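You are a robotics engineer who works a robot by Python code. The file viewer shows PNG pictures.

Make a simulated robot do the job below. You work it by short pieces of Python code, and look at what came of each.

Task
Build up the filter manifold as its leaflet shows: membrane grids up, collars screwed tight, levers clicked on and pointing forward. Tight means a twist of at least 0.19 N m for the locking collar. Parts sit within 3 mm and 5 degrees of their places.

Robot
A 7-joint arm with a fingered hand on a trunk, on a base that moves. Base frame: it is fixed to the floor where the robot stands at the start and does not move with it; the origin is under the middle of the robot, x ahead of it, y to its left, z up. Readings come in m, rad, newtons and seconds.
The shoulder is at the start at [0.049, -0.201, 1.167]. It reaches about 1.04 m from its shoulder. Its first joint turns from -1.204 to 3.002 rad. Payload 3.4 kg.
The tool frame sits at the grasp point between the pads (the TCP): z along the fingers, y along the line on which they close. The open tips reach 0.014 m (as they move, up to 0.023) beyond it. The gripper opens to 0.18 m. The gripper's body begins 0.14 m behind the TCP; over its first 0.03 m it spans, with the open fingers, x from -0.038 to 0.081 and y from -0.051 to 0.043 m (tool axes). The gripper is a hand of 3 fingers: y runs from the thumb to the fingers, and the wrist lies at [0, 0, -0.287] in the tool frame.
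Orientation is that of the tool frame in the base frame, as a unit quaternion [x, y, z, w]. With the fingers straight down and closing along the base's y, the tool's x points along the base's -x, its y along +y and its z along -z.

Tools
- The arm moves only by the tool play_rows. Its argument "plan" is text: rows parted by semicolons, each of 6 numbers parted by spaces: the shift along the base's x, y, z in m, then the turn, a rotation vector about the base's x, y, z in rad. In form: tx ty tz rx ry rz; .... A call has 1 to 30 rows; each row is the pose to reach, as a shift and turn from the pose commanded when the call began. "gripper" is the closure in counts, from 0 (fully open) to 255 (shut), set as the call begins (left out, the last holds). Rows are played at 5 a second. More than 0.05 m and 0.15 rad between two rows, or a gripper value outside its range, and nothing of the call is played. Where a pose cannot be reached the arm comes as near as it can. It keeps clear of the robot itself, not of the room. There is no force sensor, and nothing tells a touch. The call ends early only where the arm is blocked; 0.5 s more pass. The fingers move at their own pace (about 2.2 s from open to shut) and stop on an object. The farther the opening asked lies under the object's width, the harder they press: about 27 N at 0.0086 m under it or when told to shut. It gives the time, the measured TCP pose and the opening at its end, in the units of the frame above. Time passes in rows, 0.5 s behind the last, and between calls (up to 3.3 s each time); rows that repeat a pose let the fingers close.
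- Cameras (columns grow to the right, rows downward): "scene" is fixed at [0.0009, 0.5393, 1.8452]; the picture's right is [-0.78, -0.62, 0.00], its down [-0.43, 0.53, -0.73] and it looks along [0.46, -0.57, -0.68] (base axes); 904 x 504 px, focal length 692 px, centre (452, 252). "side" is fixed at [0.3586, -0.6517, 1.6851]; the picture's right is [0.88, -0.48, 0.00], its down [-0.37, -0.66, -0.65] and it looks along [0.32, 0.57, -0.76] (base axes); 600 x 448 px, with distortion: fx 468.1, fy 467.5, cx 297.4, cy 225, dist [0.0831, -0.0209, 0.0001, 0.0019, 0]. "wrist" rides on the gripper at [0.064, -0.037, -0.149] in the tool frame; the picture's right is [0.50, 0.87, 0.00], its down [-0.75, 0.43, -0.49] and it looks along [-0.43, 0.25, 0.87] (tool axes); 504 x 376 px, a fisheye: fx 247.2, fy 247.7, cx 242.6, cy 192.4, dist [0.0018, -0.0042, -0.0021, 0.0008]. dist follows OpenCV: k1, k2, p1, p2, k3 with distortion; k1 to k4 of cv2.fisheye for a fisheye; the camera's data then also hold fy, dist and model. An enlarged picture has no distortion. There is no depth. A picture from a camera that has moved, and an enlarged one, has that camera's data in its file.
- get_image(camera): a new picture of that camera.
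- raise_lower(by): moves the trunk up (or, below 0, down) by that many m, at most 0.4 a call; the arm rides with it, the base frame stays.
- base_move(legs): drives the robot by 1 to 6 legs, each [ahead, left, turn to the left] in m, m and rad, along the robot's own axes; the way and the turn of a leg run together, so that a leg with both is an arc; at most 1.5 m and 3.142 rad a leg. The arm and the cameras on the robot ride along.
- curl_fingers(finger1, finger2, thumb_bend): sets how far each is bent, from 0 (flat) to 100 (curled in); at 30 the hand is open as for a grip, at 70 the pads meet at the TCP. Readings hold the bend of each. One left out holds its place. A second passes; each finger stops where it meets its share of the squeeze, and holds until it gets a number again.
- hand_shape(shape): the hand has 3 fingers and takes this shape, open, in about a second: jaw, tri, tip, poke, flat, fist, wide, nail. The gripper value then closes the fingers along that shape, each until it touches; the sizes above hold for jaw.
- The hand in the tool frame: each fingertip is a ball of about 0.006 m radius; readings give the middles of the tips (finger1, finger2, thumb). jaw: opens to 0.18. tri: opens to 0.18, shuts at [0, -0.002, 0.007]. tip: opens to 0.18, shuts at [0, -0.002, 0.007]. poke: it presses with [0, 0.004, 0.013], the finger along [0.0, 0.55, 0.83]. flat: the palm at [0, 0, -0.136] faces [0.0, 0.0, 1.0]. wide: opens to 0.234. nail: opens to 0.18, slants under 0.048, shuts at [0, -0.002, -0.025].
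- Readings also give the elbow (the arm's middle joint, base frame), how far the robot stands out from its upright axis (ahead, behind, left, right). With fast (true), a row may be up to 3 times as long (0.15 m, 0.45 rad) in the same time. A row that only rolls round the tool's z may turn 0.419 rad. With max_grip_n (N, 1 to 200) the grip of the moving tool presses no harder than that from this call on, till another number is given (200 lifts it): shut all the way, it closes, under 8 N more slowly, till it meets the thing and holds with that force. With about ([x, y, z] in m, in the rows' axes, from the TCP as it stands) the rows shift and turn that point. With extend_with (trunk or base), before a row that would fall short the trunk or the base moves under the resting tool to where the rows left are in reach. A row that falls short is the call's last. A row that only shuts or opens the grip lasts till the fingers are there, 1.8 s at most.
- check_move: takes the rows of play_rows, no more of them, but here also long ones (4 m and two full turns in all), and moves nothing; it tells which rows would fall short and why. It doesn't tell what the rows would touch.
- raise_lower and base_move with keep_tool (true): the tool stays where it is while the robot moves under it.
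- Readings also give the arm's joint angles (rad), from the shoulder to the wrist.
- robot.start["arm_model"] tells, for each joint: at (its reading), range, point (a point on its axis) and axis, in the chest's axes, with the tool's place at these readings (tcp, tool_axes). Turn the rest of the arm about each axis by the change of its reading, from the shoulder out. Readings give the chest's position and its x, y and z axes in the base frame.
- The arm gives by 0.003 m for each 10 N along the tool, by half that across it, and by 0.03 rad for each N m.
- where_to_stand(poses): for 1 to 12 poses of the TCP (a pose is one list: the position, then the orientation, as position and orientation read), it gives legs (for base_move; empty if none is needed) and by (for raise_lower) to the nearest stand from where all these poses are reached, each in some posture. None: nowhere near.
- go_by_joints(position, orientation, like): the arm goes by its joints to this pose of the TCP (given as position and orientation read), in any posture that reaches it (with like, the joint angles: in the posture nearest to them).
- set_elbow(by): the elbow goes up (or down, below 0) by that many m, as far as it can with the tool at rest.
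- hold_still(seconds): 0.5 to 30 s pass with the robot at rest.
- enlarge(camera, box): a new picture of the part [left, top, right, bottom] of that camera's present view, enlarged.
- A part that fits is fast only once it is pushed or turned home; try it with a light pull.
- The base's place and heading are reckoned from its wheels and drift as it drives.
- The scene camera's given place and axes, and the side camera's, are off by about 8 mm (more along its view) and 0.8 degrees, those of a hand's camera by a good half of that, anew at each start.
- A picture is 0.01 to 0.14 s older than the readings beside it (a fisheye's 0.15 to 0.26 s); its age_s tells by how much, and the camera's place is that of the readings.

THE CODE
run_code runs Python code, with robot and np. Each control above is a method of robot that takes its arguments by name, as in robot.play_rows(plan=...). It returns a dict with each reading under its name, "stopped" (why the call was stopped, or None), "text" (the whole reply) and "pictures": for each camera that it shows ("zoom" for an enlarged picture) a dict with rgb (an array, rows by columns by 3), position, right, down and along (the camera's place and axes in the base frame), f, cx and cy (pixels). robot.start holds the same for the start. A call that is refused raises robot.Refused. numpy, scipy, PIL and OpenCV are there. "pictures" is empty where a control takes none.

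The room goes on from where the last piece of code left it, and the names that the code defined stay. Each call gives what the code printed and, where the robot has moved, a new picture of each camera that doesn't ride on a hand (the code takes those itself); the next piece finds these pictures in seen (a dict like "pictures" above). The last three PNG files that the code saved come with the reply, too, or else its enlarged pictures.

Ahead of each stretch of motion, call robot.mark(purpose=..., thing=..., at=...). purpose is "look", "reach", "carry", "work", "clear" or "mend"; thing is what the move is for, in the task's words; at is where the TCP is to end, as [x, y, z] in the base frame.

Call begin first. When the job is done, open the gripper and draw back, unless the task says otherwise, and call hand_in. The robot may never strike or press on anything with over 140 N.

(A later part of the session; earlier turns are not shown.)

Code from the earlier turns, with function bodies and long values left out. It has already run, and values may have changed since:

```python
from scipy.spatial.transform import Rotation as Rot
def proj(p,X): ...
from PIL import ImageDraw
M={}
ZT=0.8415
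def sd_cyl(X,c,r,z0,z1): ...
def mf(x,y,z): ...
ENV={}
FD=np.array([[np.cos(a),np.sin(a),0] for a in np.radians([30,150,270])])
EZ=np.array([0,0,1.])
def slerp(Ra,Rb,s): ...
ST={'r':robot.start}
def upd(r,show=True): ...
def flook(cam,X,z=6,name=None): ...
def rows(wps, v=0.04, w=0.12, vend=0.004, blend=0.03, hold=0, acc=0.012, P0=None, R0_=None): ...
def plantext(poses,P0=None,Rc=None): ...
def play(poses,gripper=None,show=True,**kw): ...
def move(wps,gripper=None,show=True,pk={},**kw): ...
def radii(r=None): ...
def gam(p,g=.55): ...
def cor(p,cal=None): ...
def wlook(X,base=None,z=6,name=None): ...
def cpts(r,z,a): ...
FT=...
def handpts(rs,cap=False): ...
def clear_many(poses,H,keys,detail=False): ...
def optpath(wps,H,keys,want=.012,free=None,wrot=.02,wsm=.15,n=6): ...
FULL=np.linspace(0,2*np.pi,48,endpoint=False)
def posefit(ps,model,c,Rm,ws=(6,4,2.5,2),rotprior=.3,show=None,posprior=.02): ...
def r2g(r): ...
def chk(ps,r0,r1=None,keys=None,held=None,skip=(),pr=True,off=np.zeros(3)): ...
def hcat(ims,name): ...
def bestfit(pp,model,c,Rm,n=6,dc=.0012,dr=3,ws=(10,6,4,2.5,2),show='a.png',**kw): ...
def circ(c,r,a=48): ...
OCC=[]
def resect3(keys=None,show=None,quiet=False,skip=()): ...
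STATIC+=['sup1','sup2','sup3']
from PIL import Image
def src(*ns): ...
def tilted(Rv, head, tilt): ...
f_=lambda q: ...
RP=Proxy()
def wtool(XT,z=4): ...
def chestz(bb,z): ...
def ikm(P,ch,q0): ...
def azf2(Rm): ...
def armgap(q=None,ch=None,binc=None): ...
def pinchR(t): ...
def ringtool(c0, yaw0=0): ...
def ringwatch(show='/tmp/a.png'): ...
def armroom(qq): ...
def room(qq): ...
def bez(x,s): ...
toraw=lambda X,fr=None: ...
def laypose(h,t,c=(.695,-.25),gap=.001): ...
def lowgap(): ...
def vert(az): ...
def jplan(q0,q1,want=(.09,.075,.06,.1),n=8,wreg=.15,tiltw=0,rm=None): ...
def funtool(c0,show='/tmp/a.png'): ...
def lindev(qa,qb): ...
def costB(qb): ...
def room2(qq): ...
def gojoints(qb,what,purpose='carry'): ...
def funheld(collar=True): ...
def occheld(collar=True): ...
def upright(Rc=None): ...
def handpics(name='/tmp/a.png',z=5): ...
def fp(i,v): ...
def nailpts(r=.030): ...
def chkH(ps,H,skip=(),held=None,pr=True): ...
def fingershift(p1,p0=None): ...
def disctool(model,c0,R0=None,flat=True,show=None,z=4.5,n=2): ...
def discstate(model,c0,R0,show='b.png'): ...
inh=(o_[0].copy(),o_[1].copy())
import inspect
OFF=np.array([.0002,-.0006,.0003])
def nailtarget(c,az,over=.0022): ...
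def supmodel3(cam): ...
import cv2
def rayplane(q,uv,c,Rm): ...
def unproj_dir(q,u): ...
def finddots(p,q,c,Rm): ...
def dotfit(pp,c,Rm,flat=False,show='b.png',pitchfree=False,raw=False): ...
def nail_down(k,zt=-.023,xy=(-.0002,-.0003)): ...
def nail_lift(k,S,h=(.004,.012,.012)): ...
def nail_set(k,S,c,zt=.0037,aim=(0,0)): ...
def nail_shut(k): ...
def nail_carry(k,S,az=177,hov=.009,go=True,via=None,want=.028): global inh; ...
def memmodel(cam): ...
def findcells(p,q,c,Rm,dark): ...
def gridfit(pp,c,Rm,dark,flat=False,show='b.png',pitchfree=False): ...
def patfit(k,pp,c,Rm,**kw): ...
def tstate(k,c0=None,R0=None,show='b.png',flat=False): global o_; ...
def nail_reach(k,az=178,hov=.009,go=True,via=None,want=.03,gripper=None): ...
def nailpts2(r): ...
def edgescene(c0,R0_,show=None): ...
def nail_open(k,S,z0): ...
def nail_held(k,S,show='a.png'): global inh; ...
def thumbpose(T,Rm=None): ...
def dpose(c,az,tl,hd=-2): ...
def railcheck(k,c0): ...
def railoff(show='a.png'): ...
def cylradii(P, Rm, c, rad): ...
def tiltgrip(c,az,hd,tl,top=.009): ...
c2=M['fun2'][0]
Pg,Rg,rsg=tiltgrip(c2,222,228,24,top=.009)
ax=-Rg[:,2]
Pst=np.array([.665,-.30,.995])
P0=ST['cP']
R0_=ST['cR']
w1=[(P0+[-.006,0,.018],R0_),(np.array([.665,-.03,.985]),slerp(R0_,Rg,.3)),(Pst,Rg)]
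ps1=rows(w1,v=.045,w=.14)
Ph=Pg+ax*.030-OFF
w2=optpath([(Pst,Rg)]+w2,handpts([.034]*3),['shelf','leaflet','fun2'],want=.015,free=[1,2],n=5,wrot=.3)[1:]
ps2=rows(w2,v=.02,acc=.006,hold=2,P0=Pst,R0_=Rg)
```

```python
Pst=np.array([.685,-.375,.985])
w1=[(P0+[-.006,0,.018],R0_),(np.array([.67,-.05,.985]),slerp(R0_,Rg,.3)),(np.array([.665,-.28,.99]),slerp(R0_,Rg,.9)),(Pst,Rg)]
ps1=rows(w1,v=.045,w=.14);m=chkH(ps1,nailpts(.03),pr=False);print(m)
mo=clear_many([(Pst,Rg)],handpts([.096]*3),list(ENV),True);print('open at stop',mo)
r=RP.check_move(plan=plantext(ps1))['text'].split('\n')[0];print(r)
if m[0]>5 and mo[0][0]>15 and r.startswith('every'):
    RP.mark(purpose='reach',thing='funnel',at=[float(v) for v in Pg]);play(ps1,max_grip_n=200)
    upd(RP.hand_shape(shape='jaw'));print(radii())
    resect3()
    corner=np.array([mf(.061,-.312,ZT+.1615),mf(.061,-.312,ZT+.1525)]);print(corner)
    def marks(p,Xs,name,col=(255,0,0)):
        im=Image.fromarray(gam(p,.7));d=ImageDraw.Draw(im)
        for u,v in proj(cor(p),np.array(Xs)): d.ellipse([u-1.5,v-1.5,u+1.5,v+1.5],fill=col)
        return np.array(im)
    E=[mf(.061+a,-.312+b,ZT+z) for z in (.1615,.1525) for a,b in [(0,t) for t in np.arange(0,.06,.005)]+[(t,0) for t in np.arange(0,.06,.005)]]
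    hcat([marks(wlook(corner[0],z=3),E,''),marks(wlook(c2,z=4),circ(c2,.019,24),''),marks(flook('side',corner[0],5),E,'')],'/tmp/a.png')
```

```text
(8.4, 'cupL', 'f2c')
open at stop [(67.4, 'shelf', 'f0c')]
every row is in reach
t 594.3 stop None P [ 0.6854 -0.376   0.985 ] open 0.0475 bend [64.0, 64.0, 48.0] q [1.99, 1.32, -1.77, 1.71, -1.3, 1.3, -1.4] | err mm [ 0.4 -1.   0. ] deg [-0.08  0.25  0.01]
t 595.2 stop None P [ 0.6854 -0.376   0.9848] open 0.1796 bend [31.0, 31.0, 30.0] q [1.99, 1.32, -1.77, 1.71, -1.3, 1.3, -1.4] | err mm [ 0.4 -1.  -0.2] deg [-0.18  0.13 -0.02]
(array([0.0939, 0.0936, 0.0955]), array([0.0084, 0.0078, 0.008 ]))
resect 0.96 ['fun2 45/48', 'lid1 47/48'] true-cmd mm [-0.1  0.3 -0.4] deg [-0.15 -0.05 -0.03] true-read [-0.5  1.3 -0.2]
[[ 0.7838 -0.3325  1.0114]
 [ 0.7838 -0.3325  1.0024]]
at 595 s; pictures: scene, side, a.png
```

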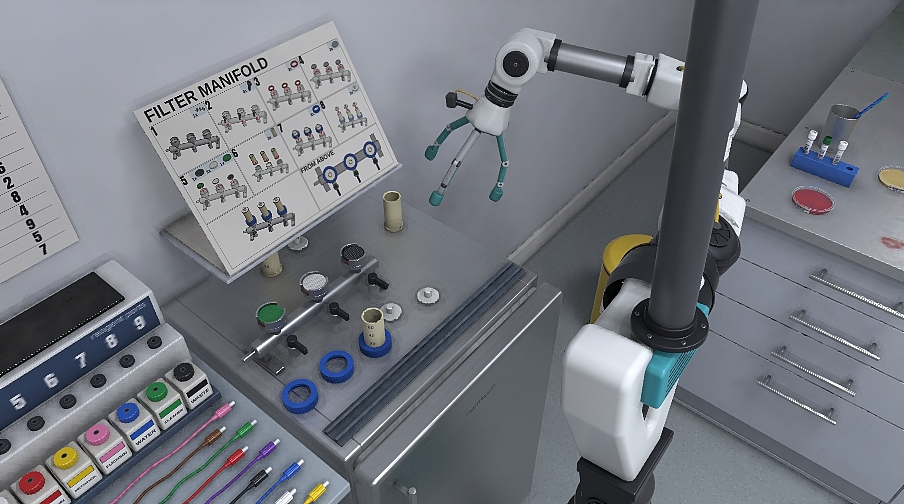

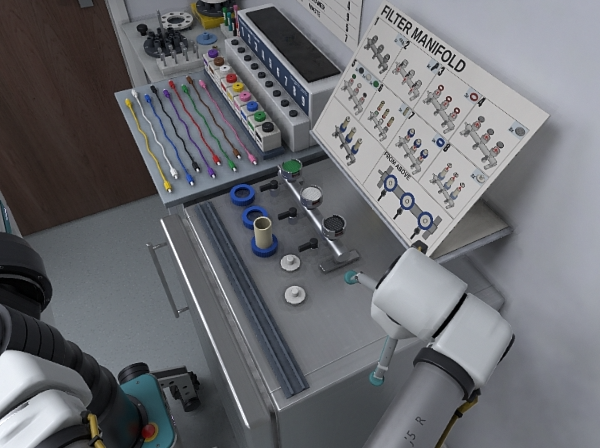

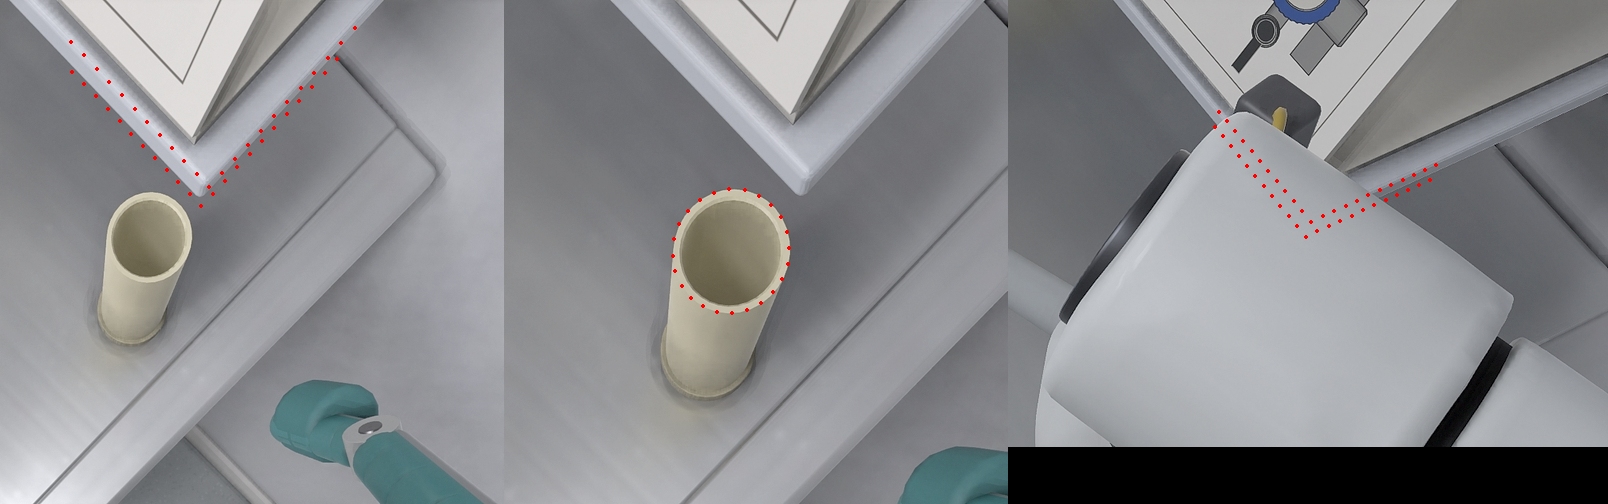

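```python
dg=np.array([np.cos(np.radians(228)),np.sin(np.radians(228)),0])
Pgc=Pg-np.array([0,-.0003,0])
w2=[(Pgc+dg*.06+[0,0,.04],Rg),(Pgc+dg*.014+[0,0,.026],Rg),(Pgc+dg*.003+[0,0,.011],Rg),(Pgc,Rg)]
ps2=rows(w2,v=.016,acc=.005,vend=.003,blend=.01,hold=2);m=chk(ps2,.096,.0325)
if m[0]>3:
    play(ps2,r2g(.0325-.006));print(radii())
    resect3();print('rim expected in tool',(Rg.T@(c2-Pg)*1000).round(1))
    cT=funtool(ST['tR'].T@(c2-ST['tP']))
```

```text
64 shelf f0c | 59 shelf f0c | 53 shelf f0c | 47 shelf f0c | 43 shelf f0c | 39 shelf f0c | 30 fun2 f2c | 21 fun2 f2c | 14 fun2 f0c | 8 fun2 f0c | 6 fun2 f2c | 6 fun2 f1c | 5 fun2 f1c | 5 fun2 f1c | 5 fun2 f1c
t 598.3 stop None P [ 0.7989 -0.3106  0.9243] open 0.0498 bend [59.0, 59.0, 59.0] q [1.86, 1.0, -1.83, 1.42, -1.27, 1.12, -1.42] | err mm [ 1.1 -0.4  0.4] deg [-0.18  0.13 -0.02]
(array([0.0308, 0.0317, 0.0314]), array([0.0064, 0.008 , 0.0074]))
resect 0.90 ['cupR 65/68', 'lid2 44/48', 'lid1 38/48'] true-cmd mm [ 0.   0.  -0.1] deg [-0.21  0.16 -0.08] true-read [-1.1  0.4 -0.5]
rim expected in tool [ 5.  -3.6 -6.3]
code69:29: RuntimeWarning: Mean of empty slice.
  return c,Rm,(len(res),round(float((abs(res)<1.2).mean()),2))
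Traceback (most recent call last):
  File "code447", line 8, in <module>
    cT=funtool(ST['tR'].T@(c2-ST['tP']))
  File "code335", line 6, in funtool
    o=rimfit(pp,o[0],R0,show=show);print('rim in tool',o);return o[0]/1000
  File "code293", line 16, in rimfit
    I,N,Q=map(np.array,(I,N,Q));s_=least_squares(lambda c_:((pts(c_,r_)[I]-Q)*N).sum(1),c,x_scale=.001,loss='soft_l1',f_scale=.3);c=s_.x
                                   ~~~~~~~~~~~~~^^^^^^^^^^^^^^^^^^^^^^^^^^^^^^^^^^^^^^^^^^^^^^^^^^^^^^^^^^^^^^^^^^^^^^^^^^^^^^^^^
  File "code293", line 16, in <lambda>
    I,N,Q=map(np.array,(I,N,Q));s_=least_squares(lambda c_:((pts(c_,r_)[I]-Q)*N).sum(1),c,x_scale=.001,loss='soft_l1',f_scale=.3);c=s_.x
                                                             ~~~~~~~~~~^^^
IndexError: arrays used as indices must be of integer (or boolean) type
at 598 s; pictures: scene, side, a.png
```

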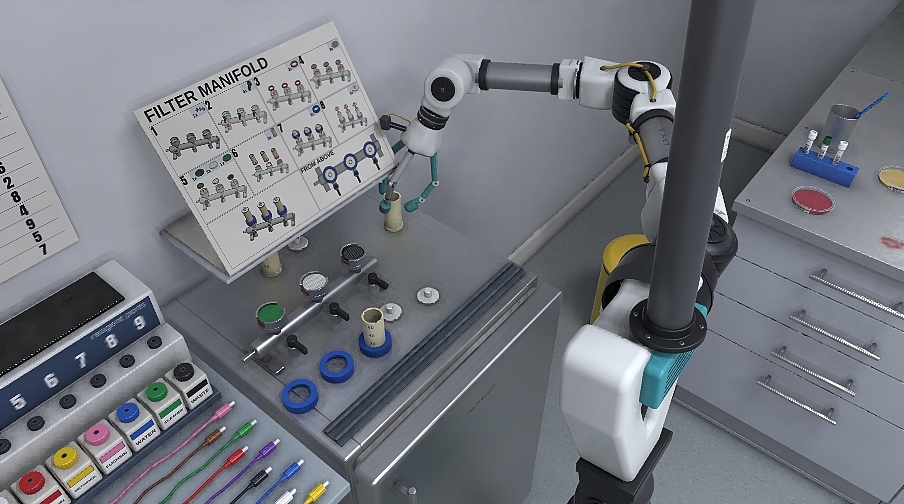

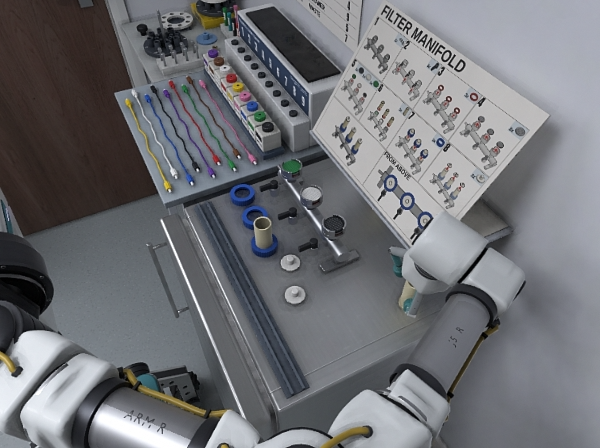

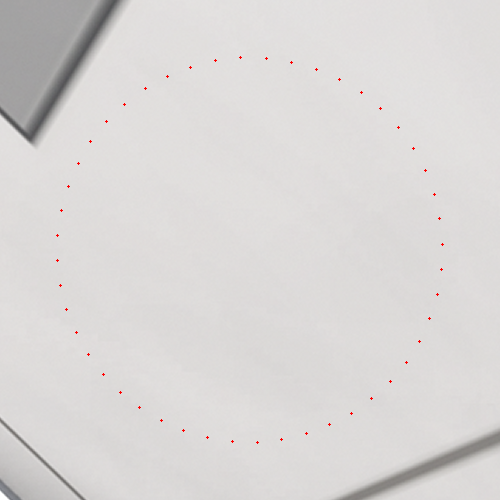

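```python
p=flook('scene',c2-[0,0,.02],6);T=np.array(ST['r']['fingertips'])@ST['tR'].T+ST['tP'];print(((T-c2)*1000).round(1),np.hypot(*(T-c2)[:,:2].T))
hcat([marks(p,np.r_[circ(c2,.019,24),T],''),marks(flook('side',c2-[0,0,.02],6),np.r_[circ(c2,.019,24),T],'')],'/tmp/a.png')
```

```text
[[ 28.2 -10.8  -9.3]
 [-21.4 -19.1 -28.4]
 [ -7.5  29.8  -7.7]] [0.0302 0.0286 0.0308]
at 598 s; pictures: a.png
```

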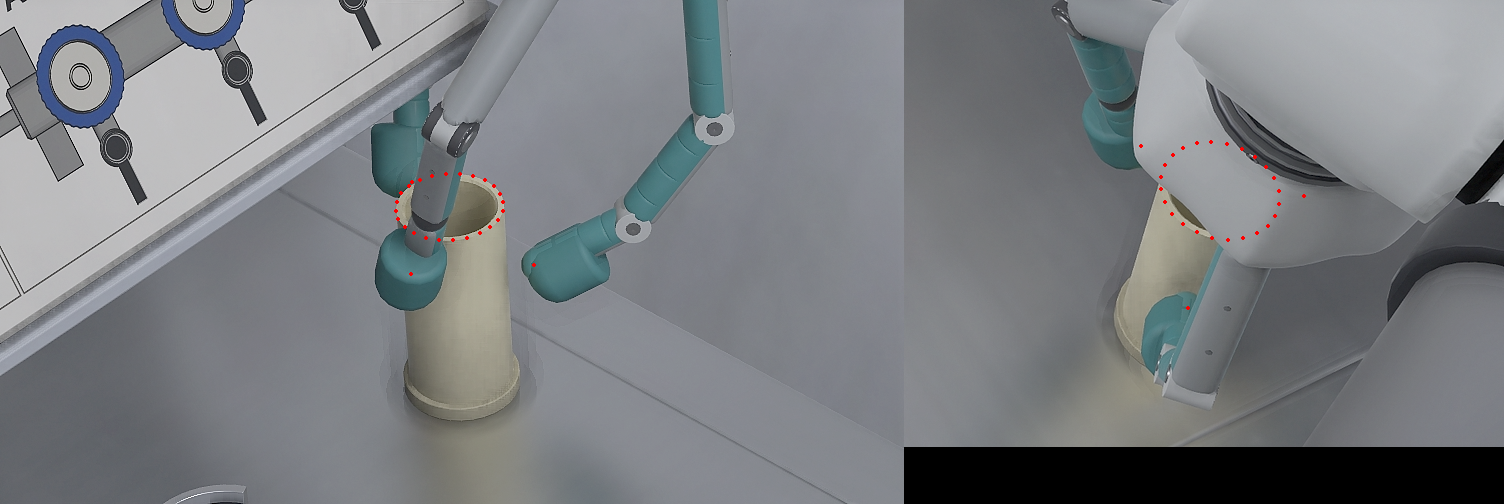

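```python
play([(ST['cP'],ST['cR'])],gripper=255,max_grip_n=10);print(radii())
P0=ST['cP'].copy()
w=[(P0+[-.002,-.002,.007],Rg),(P0+[-.03,-.018,.010],Rg),(np.array([.70,-.315,P0[2]+.012]),Rg)]
ps_=rows(w,v=.022,acc=.005,blend=.01,hold=2);m=chk(ps_,.025,skip=('fun2',))
if m[0]>5 and .028<ST['r']['opening']<.042:
    RP.mark(purpose='carry',thing='funnel into cup L',at=[float(v) for v in M['cupL'][0]+[0,0,.07]]);play(ps_);print(radii())
    STATIC.remove('fun2');ENV.pop('fun2')
    hcat([gam(flook('scene',ST['P']-[0,0,.03],6),.7),gam(wtool(np.array([.005,-.0036,-.0063]),4.5),.8)],'/tmp/a.png')
```

```text
t 599.6 stop None P [ 0.7987 -0.3108  0.9243] open 0.0369 bend [62.0, 63.0, 62.0] q [1.86, 1.0, -1.83, 1.42, -1.27, 1.12, -1.42] | err mm [ 0.9 -0.6  0.4] deg [-0.18  0.13 -0.02]
(array([0.0248, 0.0224, 0.0223]), array([0.007 , 0.0065, 0.0066]))
11 shelf f0b | 13 shelf f0b | 19 shelf f0b | 24 shelf f0b | 22 shelf f0b | 21 shelf f0b | 26 shelf f0b | 32 shelf f0b | 37 shelf f0b | 40 shelf f0b | 40 shelf f0b | 40 shelf f0b
t 602.1 stop None P [ 0.7019 -0.3157  0.9357] open 0.0355 bend [62.0, 63.0, 62.0] q [1.92, 1.21, -1.82, 1.76, -1.36, 1.15, -1.27] | err mm [ 1.9 -0.7 -0.2] deg [-0.17  0.14 -0.13]
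(array([0.0255, 0.022 , 0.0223]), array([0.0074, 0.0067, 0.0066]))
at 602 s; pictures: scene, side, a.png
```

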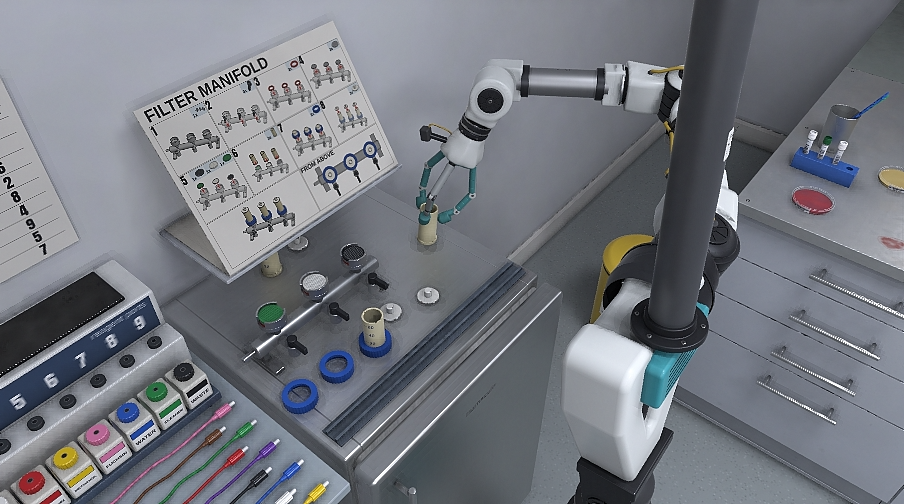

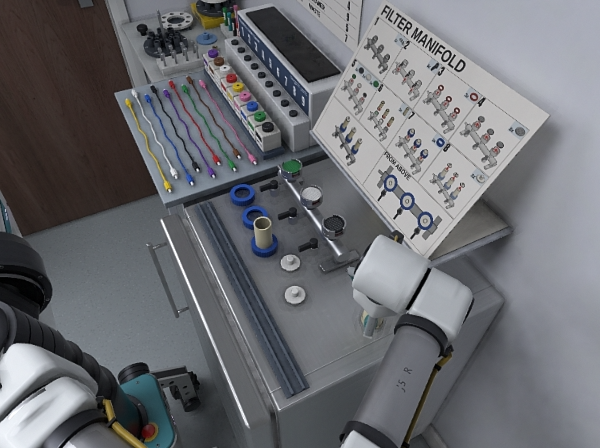

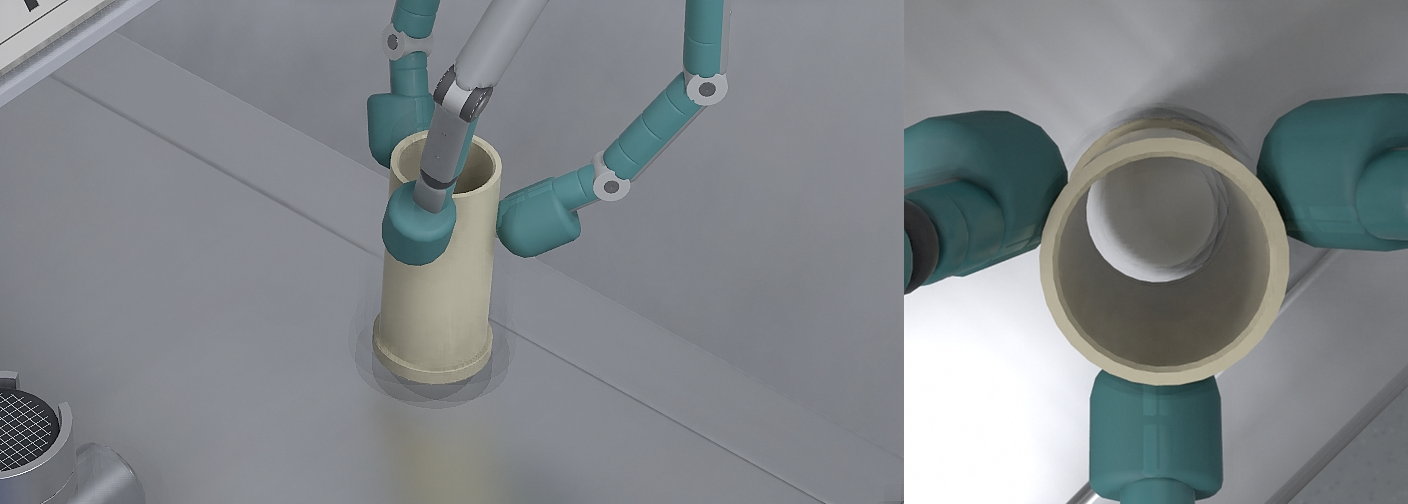

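```python
RI=[.0161]
def funmodel3(cam):
    d=np.hypot(*cam[:2]);a0=np.arctan2(cam[1],cam[0]);out=[cpts(.019,0,FULL),cpts(RI[0],0,FULL)]
    # lower opening, where seen through the upper one
    B=np.c_[RI[0]*np.cos(FULL),RI[0]*np.sin(FULL),-.0825+0*FULL];s=.0825/(cam[2]+.0825);X=B+(cam-B)*s;vis=np.hypot(X[:,0],X[:,1])<RI[0]-.0015
    if vis.sum()>4: out.append(cpts(RI[0],-.0825,FULL[vis]))
    F=np.c_[.0212*np.cos(FULL),.0212*np.sin(FULL),-.0765+0*FULL];s=.0765/(cam[2]+.0765);X=F+(cam-F)*s;vis=(np.hypot(X[:,0],X[:,1])>.0205)&(np.cos(FULL-a0)>-.1)
    if vis.sum()>4: out.append(cpts(.0212,-.0765,FULL[vis]))
    return out
def funstate(c0,R0,show='b.png',n=4,dr=2,z=4,ws=(12,7,4,2.5,2)):
    global f_
    o=bestfit([wtool(c0+R0@[0,0,-.01],z)],funmodel3,np.array(c0),R0,n=n,dc=.001,dr=dr,ws=ws,rotprior=.3,show=show)
    tp=(np.array(ST['r']['fingertips'])-o[0])@o[1];f_=o
    print('t %.1f rim in tool'%ST['r']['t'],(o[0]*1000).round(1),'axis in tool deg',np.degrees(-o[1][:2,2]).round(1),'world',np.degrees((ST['cR']@o[1])[:2,2]).round(1),'tips below rim',(-tp[:,2]*1000).round(1),o[2]);return o
R0=ST['cR'].T@tilted(np.eye(3),228,9)
o=funstate(np.array([.003,-.002,-.0063]),R0,n=8,dr=3,ws=(20,12,7,4,2.5,2))
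```

```text
t 602.1 rim in tool [ 15.4  -9.2 -31.3] axis in tool deg [-14.7  10.2] world [-3.5 -4.6] tips below rim [38.5 48.5 37.6] (80, 0.75)
at 602 s; pictures: b.png
```

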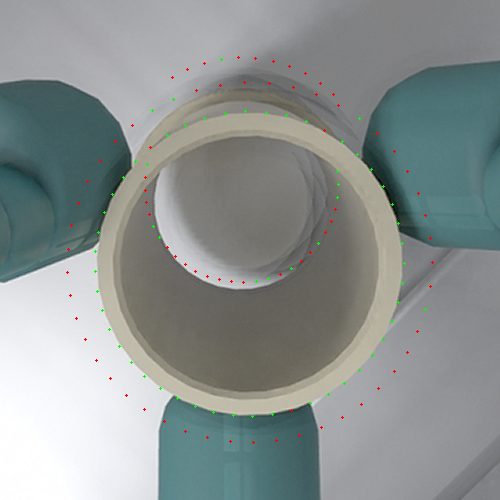

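```python
def funstate(c0,R0,show='b.png',n=6,dc=.0012,z=4,scan=True):
    global f_
    p=wtool(c0+R0@[0,0,-.01],z);rimm=lambda cam:[cpts(.019,0,FULL),cpts(RI[0],0,FULL)]
    o=bestfit([p],rimm,np.array(c0),R0,n=n,dc=dc,dr=1e-4,ws=(7,5,3,2),rotprior=1e-4,posprior=.004,show=None);c=o[0];best=None
    for a,b in ([(0,0)]+[(a,b) for a in(-3,0,3) for b in(-3,0,3) if a or b] if scan else [(0,0)]):
        R1=R0@Rot.from_rotvec(np.radians([a,b,0])).as_matrix();o=posefit([p],funmodel3,c,R1,ws=(7,5,3,2),rotprior=.3,posprior=.004);s=o[2][0]*o[2][1]
        if best is None or s>best[0]: best=(s,o)
    o=posefit([p],funmodel3,best[1][0],best[1][1],ws=(2.5,2),rotprior=.3,show=show)
    tp=(np.array(ST['r']['fingertips'])-o[0])@o[1];f_=o
    print('t %.1f rim in tool'%ST['r']['t'],(o[0]*1000).round(1),'axis in tool deg',np.degrees(-o[1][:2,2]).round(1),'world',np.degrees((ST['cR']@o[1])[:2,2]).round(1),'tips below rim',(-tp[:,2]*1000).round(1),o[2]);return o
o=funstate(np.array([.004,-.002,-.0063]),ST['cR'].T@tilted(np.eye(3),228,7),n=10)
```

```text
t 602.1 rim in tool [ 5.5 -2.3 -7.7] axis in tool deg [-15.8  10.5] world [-2.6 -4. ] tips below rim [12.1 22.8 11.4] (130, 0.93)
at 602 s; pictures: b.png
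```

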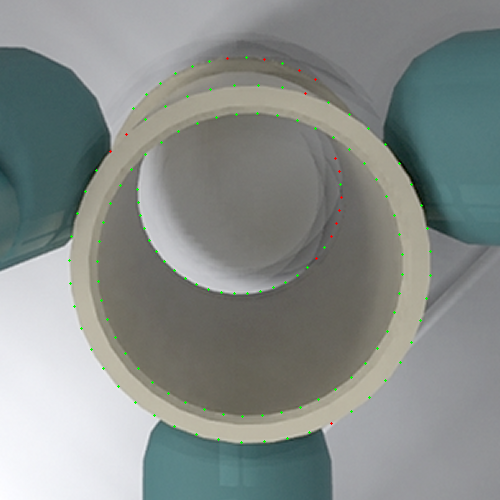

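```python
def funH(rs=.023,collar=False):
    H=handpts(np.ones(3)*rs);h=funheld(collar);return (np.r_[H[0],h[0]],np.r_[H[1],h[1]],H[2]+['held']*len(h[1]))
def funpose(S,zb,az):
    # hand pose with the held funnel upright and its bottom zb over the rim of cup S
    Rt=upright_full(az);return M['cup'+S][0]+[0,0,zb+.0825]-Rt@inh[0],Rt
def upright_full(az):
    R1=vert(az);a=R1@inh[1][:,2];v=np.cross(a,[0,0,1.]);return Rot.from_rotvec(v/np.linalg.norm(v)*np.arccos(a[2])).as_matrix()@R1
inh=(f_[0].copy(),f_[1].copy())
Pt,Rt=funpose('L',.009,185);Pt=Pt-OFF;P0=ST['cP'];R0_=ST['cR'];Hh=funH()
w=[(P0+[-.004,.003,.02],R0_),(np.array([.665,-.24,1.03]),slerp(R0_,Rt,.3)),(np.array([.67,-.08,1.065]),slerp(R0_,Rt,.8)),(Pt+[-.025,-.035,.022],Rt),(Pt+[-.002,-.002,.01],Rt),(Pt,Rt)]
w=optpath(w,Hh,[k for k in ENV if k not in('table','wall')],want=.03,free=[1,2,3],n=4,wsm=.08)
ps_=rows(w,v=.036,acc=.008,hold=2);m=chkH(ps_,Hh,skip=('table',));r=RP.check_move(plan=plantext(ps_))['text'].split('\n')[0];print(r,np.round([p for p,_ in w],3))
if m[0]>4 and r.startswith('every'):
    play(ps_);o=funstate(f_[0],f_[1])
```

```text
40 shelf f0b | 40 shelf f0b | 40 shelf f0b | 42 shelf f0b | 51 shelf f0b | 46 cupR held | 26 cupR held | 30 cupR held | 40 cupR held | 47 cupR held | 47 cupM held | 46 cupM held | 41 cupM held | 33 cupL held | 25 cupL held | 20 cupL held | 12 cupL held | 9 cupL held | 9 cupL held | 9 cupL held
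every row is in reach [[ 0.696 -0.312  0.956]
 [ 0.696 -0.207  1.033]
 [ 0.705 -0.092  1.072]
 [ 0.719  0.013  1.071]
 [ 0.731  0.081  1.043]
 [ 0.733  0.083  1.033]]
t 606.2 stop None P [0.7326 0.0825 1.0339] open 0.0349 bend [62.0, 63.0, 62.0] q [2.16, 0.11, -1.85, 1.32, -1.34, 1.31, 0.05] | err mm [-0.3 -0.1  0.6] deg [ 0.38 -0.12 -0.11]
t 606.2 rim in tool [ 5.8 -3.7 -8.7] axis in tool deg [-13.9  13.6] world [-0.3  3.7] tips below rim [14.7 23.9 11.7] (121, 0.88)
at 606 s; pictures: scene, side, b.png
```

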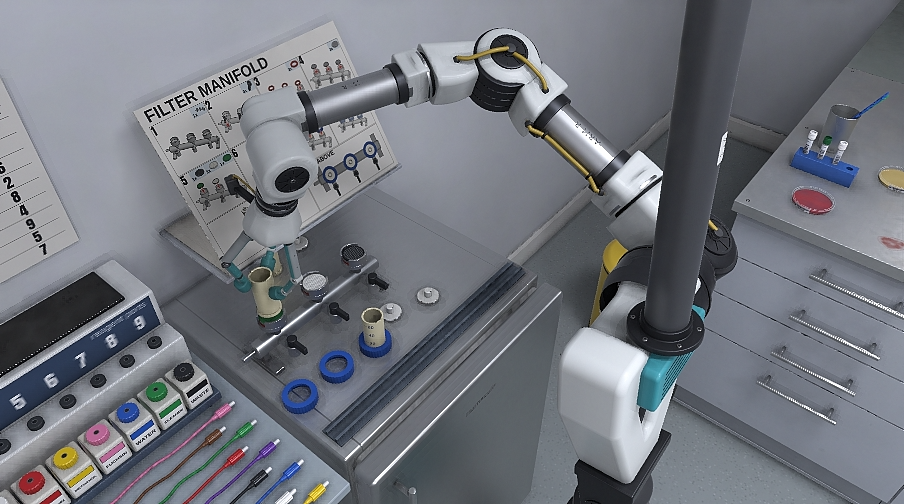

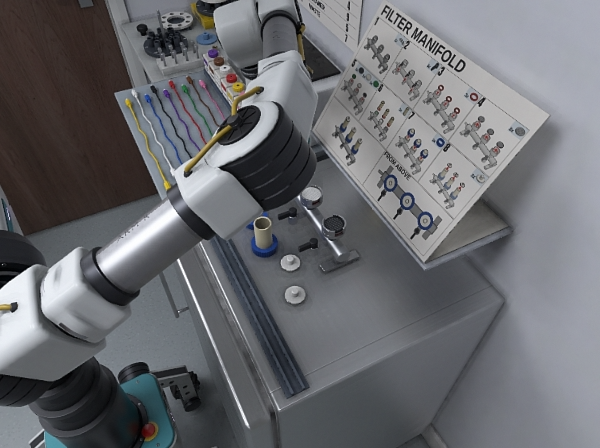

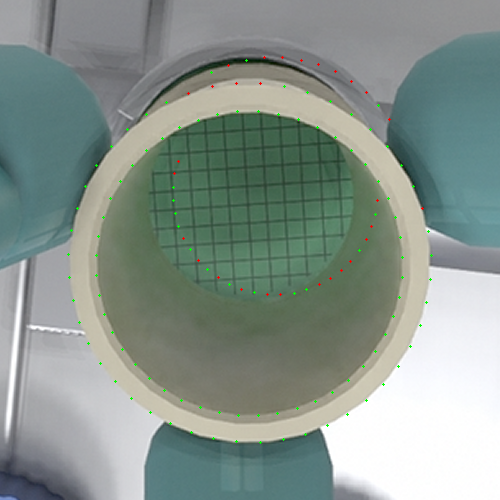

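```python
def lpts(a,r,z0,z1,n):
    z=np.linspace(z0,z1,n);return np.c_[r*np.cos(a)+0*z,r*np.sin(a)+0*z,z],np.tile([0,0,1.],(n,1))
def funmodel4(cam):
    if np.linalg.norm(cam)<.3: return funmodel3(cam)
    a0=np.arctan2(cam[1],cam[0]);near=FULL[np.cos(FULL-a0)>.05]
    return [cpts(.019,0,FULL),cpts(RI[0],0,FULL),cpts(.0212,-.0765,near),cpts(.0212,-.0825,near),lpts(a0+np.pi/2,.019,-.07,-.03,12),lpts(a0-np.pi/2,.019,-.07,-.03,12)]
def med(p,k=7): q=dict(p);q['rgb']=cv2.medianBlur(np.ascontiguousarray(p['rgb']),k);return q
def funworld(S=None,show='a.png',cams=('scene',),n=5,dr=1.5,model=None):
    global inh,f_
    occheld(False);resect3();c0=ST['tP']+ST['tR']@inh[0];R0=ST['tR']@inh[1]
    pp=[med(wlook(c0-R0[:,2]*.01,z=4))]+[flook(k,c0-R0[:,2]*.04,6) for k in cams]
    o=bestfit(pp,model or funmodel4,c0,R0,n=n,dc=.0006,dr=dr,ws=(8,5,3,2),rotprior=.3,posprior=.004,show=show)
    inh=(ST['tR'].T@(o[0]-ST['tP']),ST['tR'].T@o[1]);f_=inh;b=o[0]-o[1][:,2]*.0825
    print('t %.1f rim in tool'%ST['r']['t'],(inh[0]*1000).round(1),'axis in tool',np.degrees(-inh[1][:2,2]).round(1),'world tilt',np.degrees(o[1][:2,2]).round(2),o[2],'| bottom',((b-M['cup'+S][0])*1000).round(1) if S else b.round(4))
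    return o[0],o[1],b
R_in=inh[1];inh=(f_[0].copy(),Rot.from_rotvec(.08*np.cross(R_in[:,2],[0,0,-1.])).as_matrix()@R_in)
ct,Rf,b=funworld('L',n=8)
```

```text
resect 0.83 ['cupR 42/48', 'lid1 30/33', 'cupM 19/28'] true-cmd mm [-0.  -0.7  1.9] deg [ 0.34 -0.04 -0.16] true-read [ 0.3 -0.6  1.4]
t 606.2 rim in tool [ 5.1 -3.2 -6.7] axis in tool [-15.   11.3] world tilt [-0.38  0.68] (274, 0.71) | bottom [ 0.7 -0.1  9.8]
at 606 s; pictures: a.png
```

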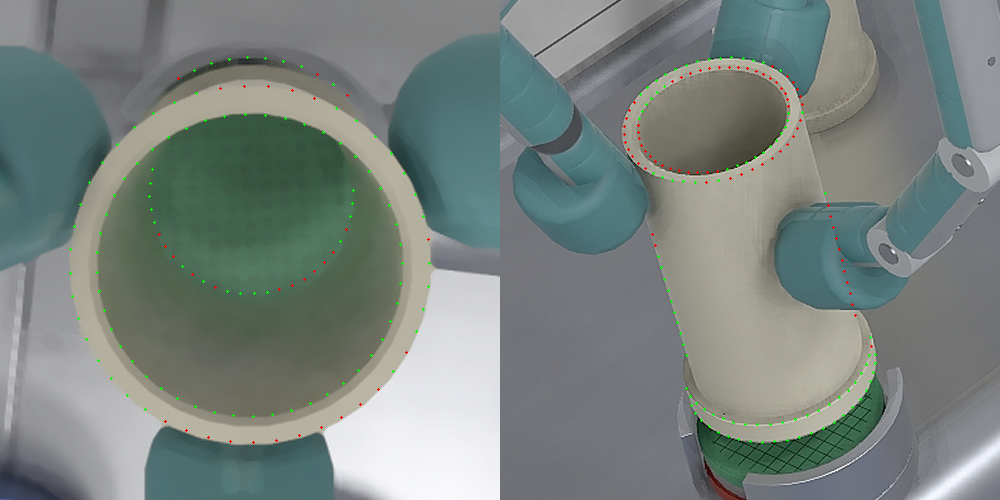

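```python
def funmove(S,b,Rf,zb,aim=(0,0),level=1.,hold=2,v=.004):
    tgt=M['cup'+S][0]+[aim[0],aim[1],zb];dR=Rot.from_rotvec(level*np.cross(Rf[:,2],[0,0,1.])).as_matrix()
    Pn=ST['cP']+(tgt+dR@(ST['tP']-b))-ST['tP'];move([(Pn,dR@ST['cR'])],v=v,acc=.003,vend=.002,hold=hold)
funmove('L',b,Rf,.0025,aim=(-.0004,.0002),level=.7)
ct,Rf,b=funworld('L')
pw=wlook(M['cupL'][0],z=6);hcat([marks(pw,np.r_[circ(M['cupL'][0],.0222,60),circ(M['cupL'][0],.02545,60)],''),gam(flook('scene',M['cupL'][0],6),.8)],'/tmp/b.png')
```

```text
t 607.3 stop None P [0.7337 0.0806 1.0259] open 0.0349 bend [62.0, 63.0, 62.0] q [2.15, 0.11, -1.85, 1.32, -1.34, 1.31, 0.05] | err mm [ 1.5 -1.7 -0.2] deg [-0.34  0.03 -0.25]
resect 0.79 ['cupR 42/48', 'lid1 28/35', 'cupM 19/30'] true-cmd mm [ 0.5 -0.4  1.4] deg [-0.36  0.06 -0.1 ] true-read [-1.   1.2  1.6]
t 607.3 rim in tool [ 5.4 -3.4 -7.5] axis in tool [-15.6  11.6] world tilt [0.74 0.96] (276, 0.83) | bottom [-1.  -0.5  2.8]
at 607 s; pictures: scene, side, a.png, b.png
```

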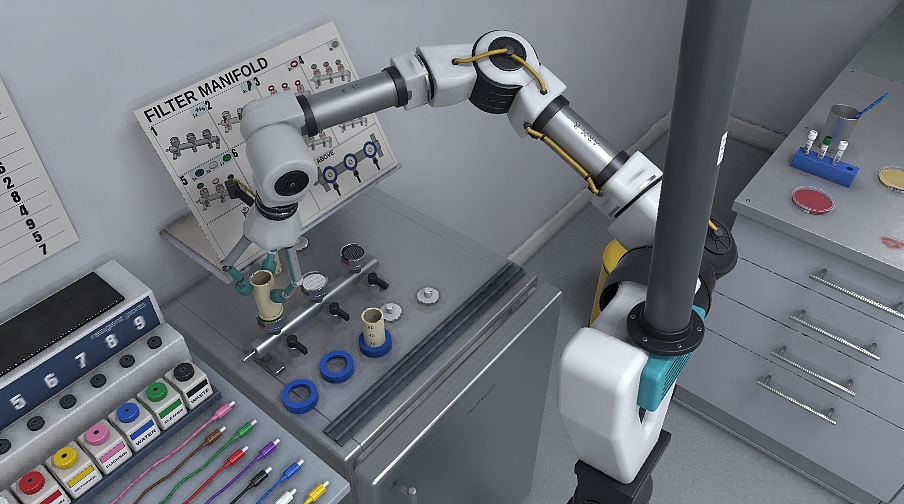

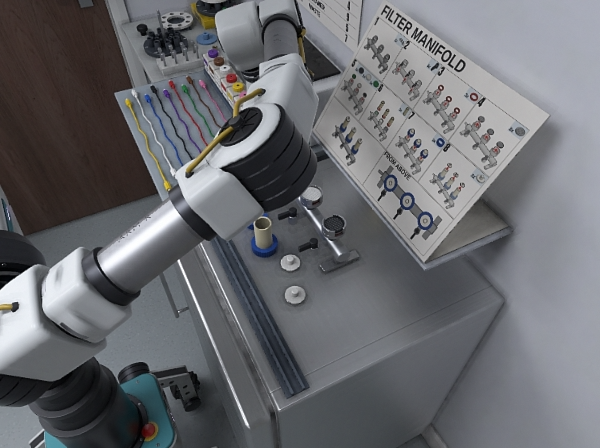

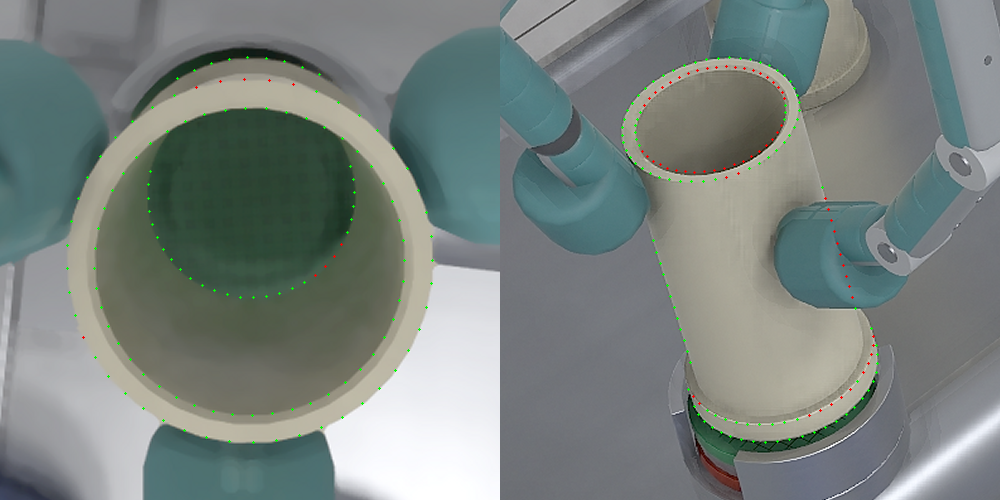

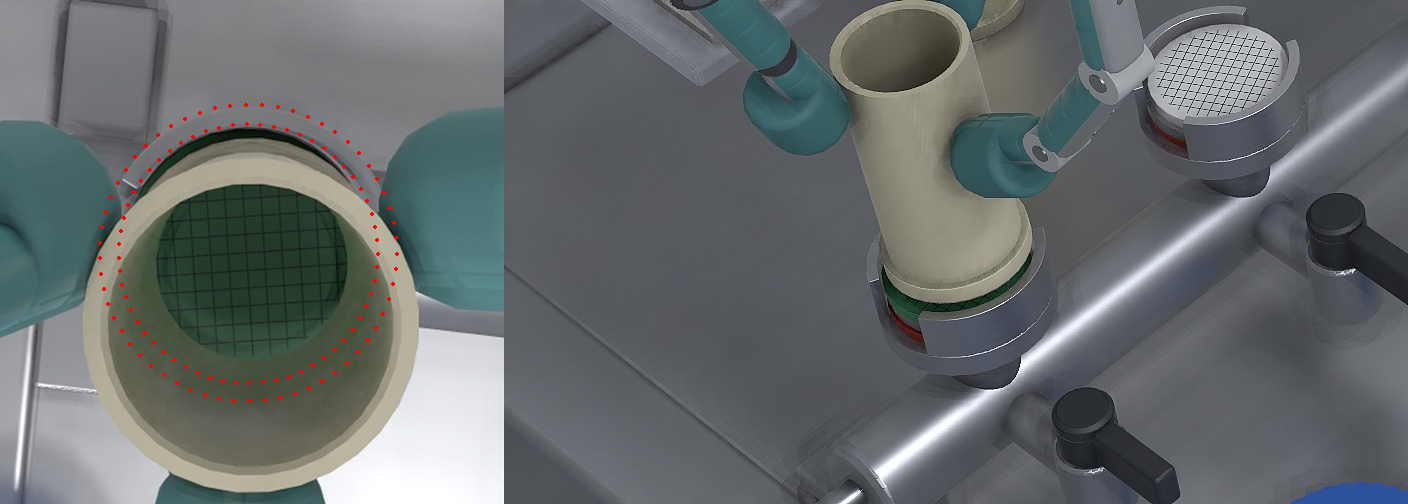

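```python
def funinsert(S,b,Rf,aim=(0,0),level=.5,zb=-.0036):
    cup=M['cup'+S][0];dR=Rot.from_rotvec(level*np.cross(Rf[:,2],[0,0,1.])).as_matrix();z0=(b-cup)[2]
    W=[(ST['cP']+(cup+[aim[0],aim[1],z]+dR@(ST['tP']-b))-ST['tP'],dR@ST['cR']) for z in (min(z0,.002),min(z0,.002)-.001,-.001,zb,zb,zb)];play(W)
funinsert('L',b,Rf,aim=(-.0001,0),level=.4)
ct,Rf,b=funworld('L')
pw=wlook(M['cupL'][0],z=6);hcat([marks(pw,np.r_[circ(M['cupL'][0],.0222,60),circ(M['cupL'][0],.02545,60)],''),gam(flook('scene',M['cupL'][0],6),.8)],'/tmp/b.png')
```

```text
t 608.6 stop None P [0.7342 0.0804 1.021 ] open 0.0349 bend [62.0, 63.0, 62.0] q [2.14, 0.11, -1.86, 1.34, -1.35, 1.29, 0.06] | err mm [ 1.5 -1.9  1.3] deg [-0.21  0.08 -0.06]
resect 0.77 ['cupR 42/48', 'lid1 26/38', 'cupM 21/30'] true-cmd mm [ 1.1 -0.2  1.6] deg [-0.41  0.06 -0.12] true-read [-0.4  1.7  0.3]
t 608.6 rim in tool [ 5.4 -3.3 -7.5] axis in tool [-15.8  11.7] world tilt [0.58 0.63] (279, 0.81) | bottom [ 0.3  0.1 -3.3]
at 609 s; pictures: scene, side, a.png, b.png
```

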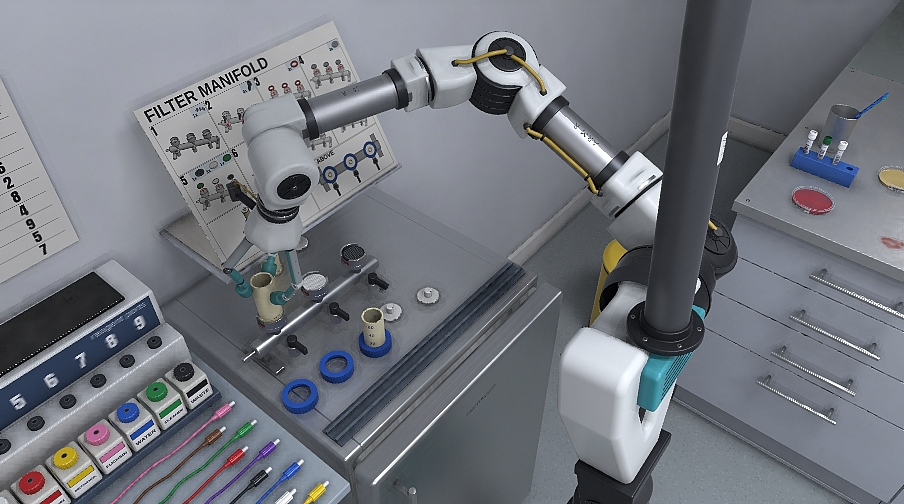

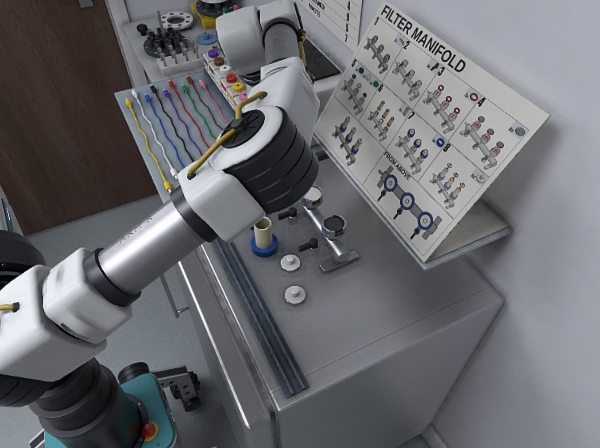

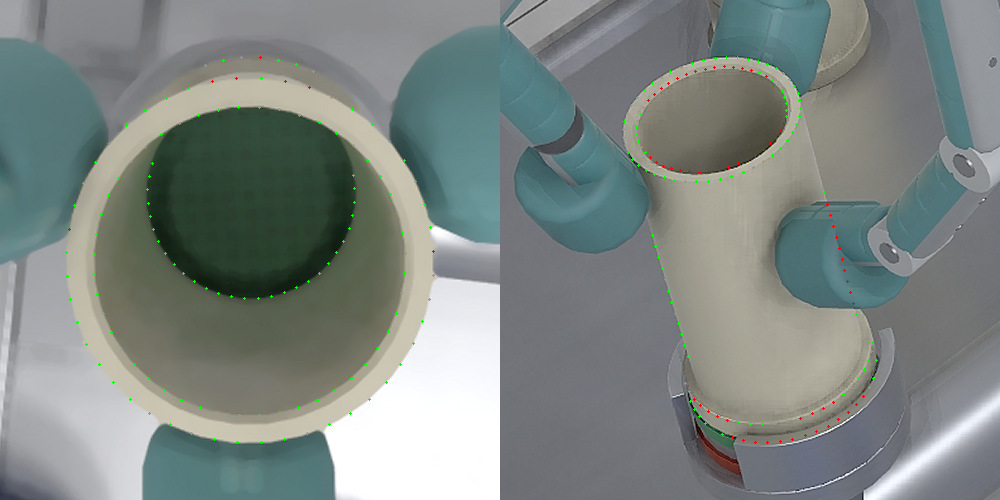

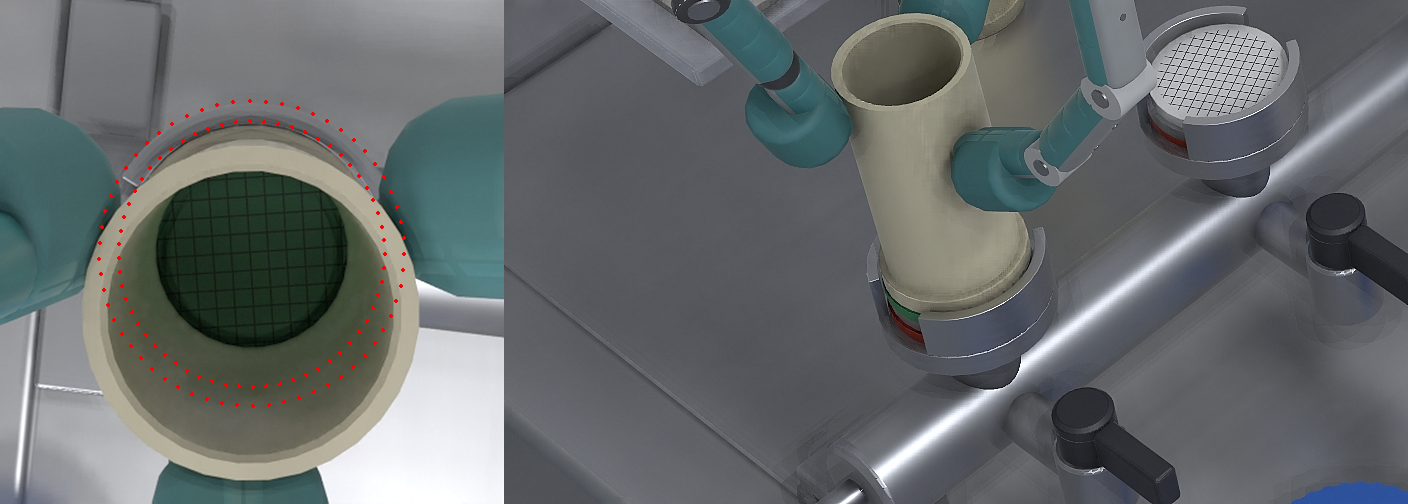

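```python
def funopen(S,r=.032):
    RP.mark(purpose='clear',thing='funnel in cup '+S,at=[float(v) for v in ST['cP']])
    play([(ST['cP'],ST['cR'])],gripper=r2g(r-.006));OCC[:]=[];return funcheck(S)
def funcheck(S,cams=('scene',),wrist=True,show='a.png'):
    cup=M['cup'+S][0];c0=cup+[0,0,.0825-.0037];pp=[flook(k,c0-[0,0,.04],6) for k in cams]
    if wrist: resect3();pp=[med(wlook(c0-[0,0,.01],z=4))]+pp
    o=bestfit(pp,funmodel4,c0,np.eye(3),n=4,dc=.0005,dr=.4,ws=(7,5,3,2),rotprior=.3,posprior=.004,show=show);b=o[0]-o[1][:,2]*.0825
    print('funnel',S,'bottom',((b-cup)*1000).round(1),'tilt',np.degrees(o[1][:2,2]).round(2),o[2])
    top=np.array([*((o[0]+b)/2)[:2],c0[2]]);M['fun'+S]=(top,.019);ENV['fun'+S]=lambda X,c=top:sd_cyl(X,c,.019,c[2]-.0825,c[2]);return o
o=funopen('L')
```

```text
t 609.8 stop None P [0.7343 0.0803 1.0211] open 0.0489 bend [59.0, 59.0, 59.0] q [2.14, 0.12, -1.86, 1.34, -1.35, 1.29, 0.06] | err mm [ 1.6 -2.   1.4] deg [-0.21  0.08 -0.06]
resect 0.62 ['cupL 28/68', 'lid1 31/48', 'cupM 23/34', 'cupR 34/37'] true-cmd mm [ 1.8 -0.4  0.8] deg [-0.56  0.06 -0.28] true-read [ 0.2  1.7 -0.7]
funnel L bottom [ 0.9  0.  -4.7] tilt [0.24 0.14] (285, 0.79)
at 610 s; pictures: scene, side, a.png
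```

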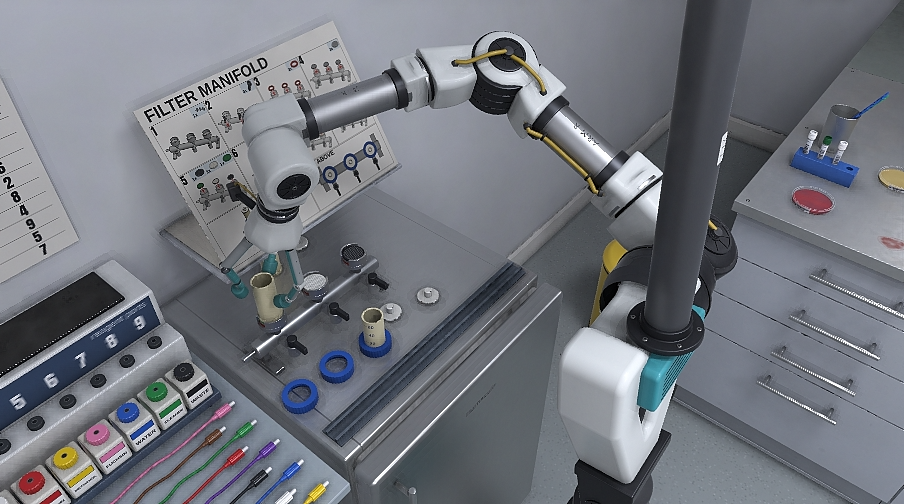

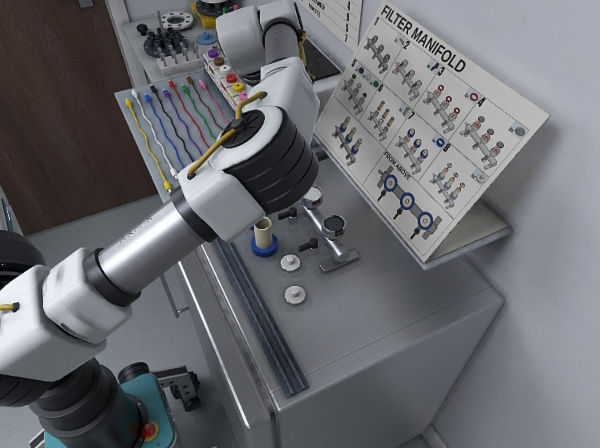

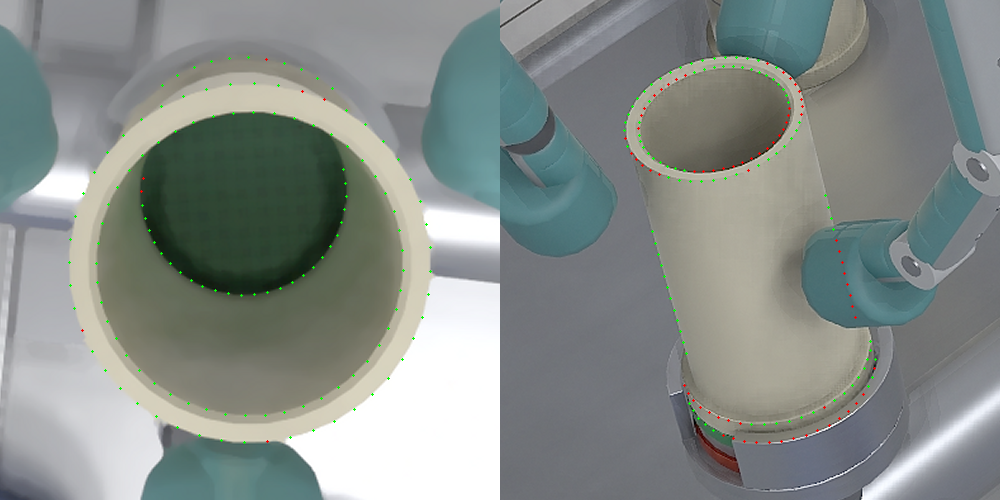

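```python
f3=M['fun3'][0];l3=M['lid3'][0]
hcat([marks(flook('scene',(f3+l3)/2,6),np.r_[circ(f3,.0212,24),circ(l3,.0214,24)],'')],'/tmp/a.png')
hcat([gam(flook('scene',M['lid2'][0],6),.8),gam(flook('side',M['lid2'][0],6),.8)],'/tmp/b.png')
```

```text
at 610 s; pictures: a.png, b.png
```

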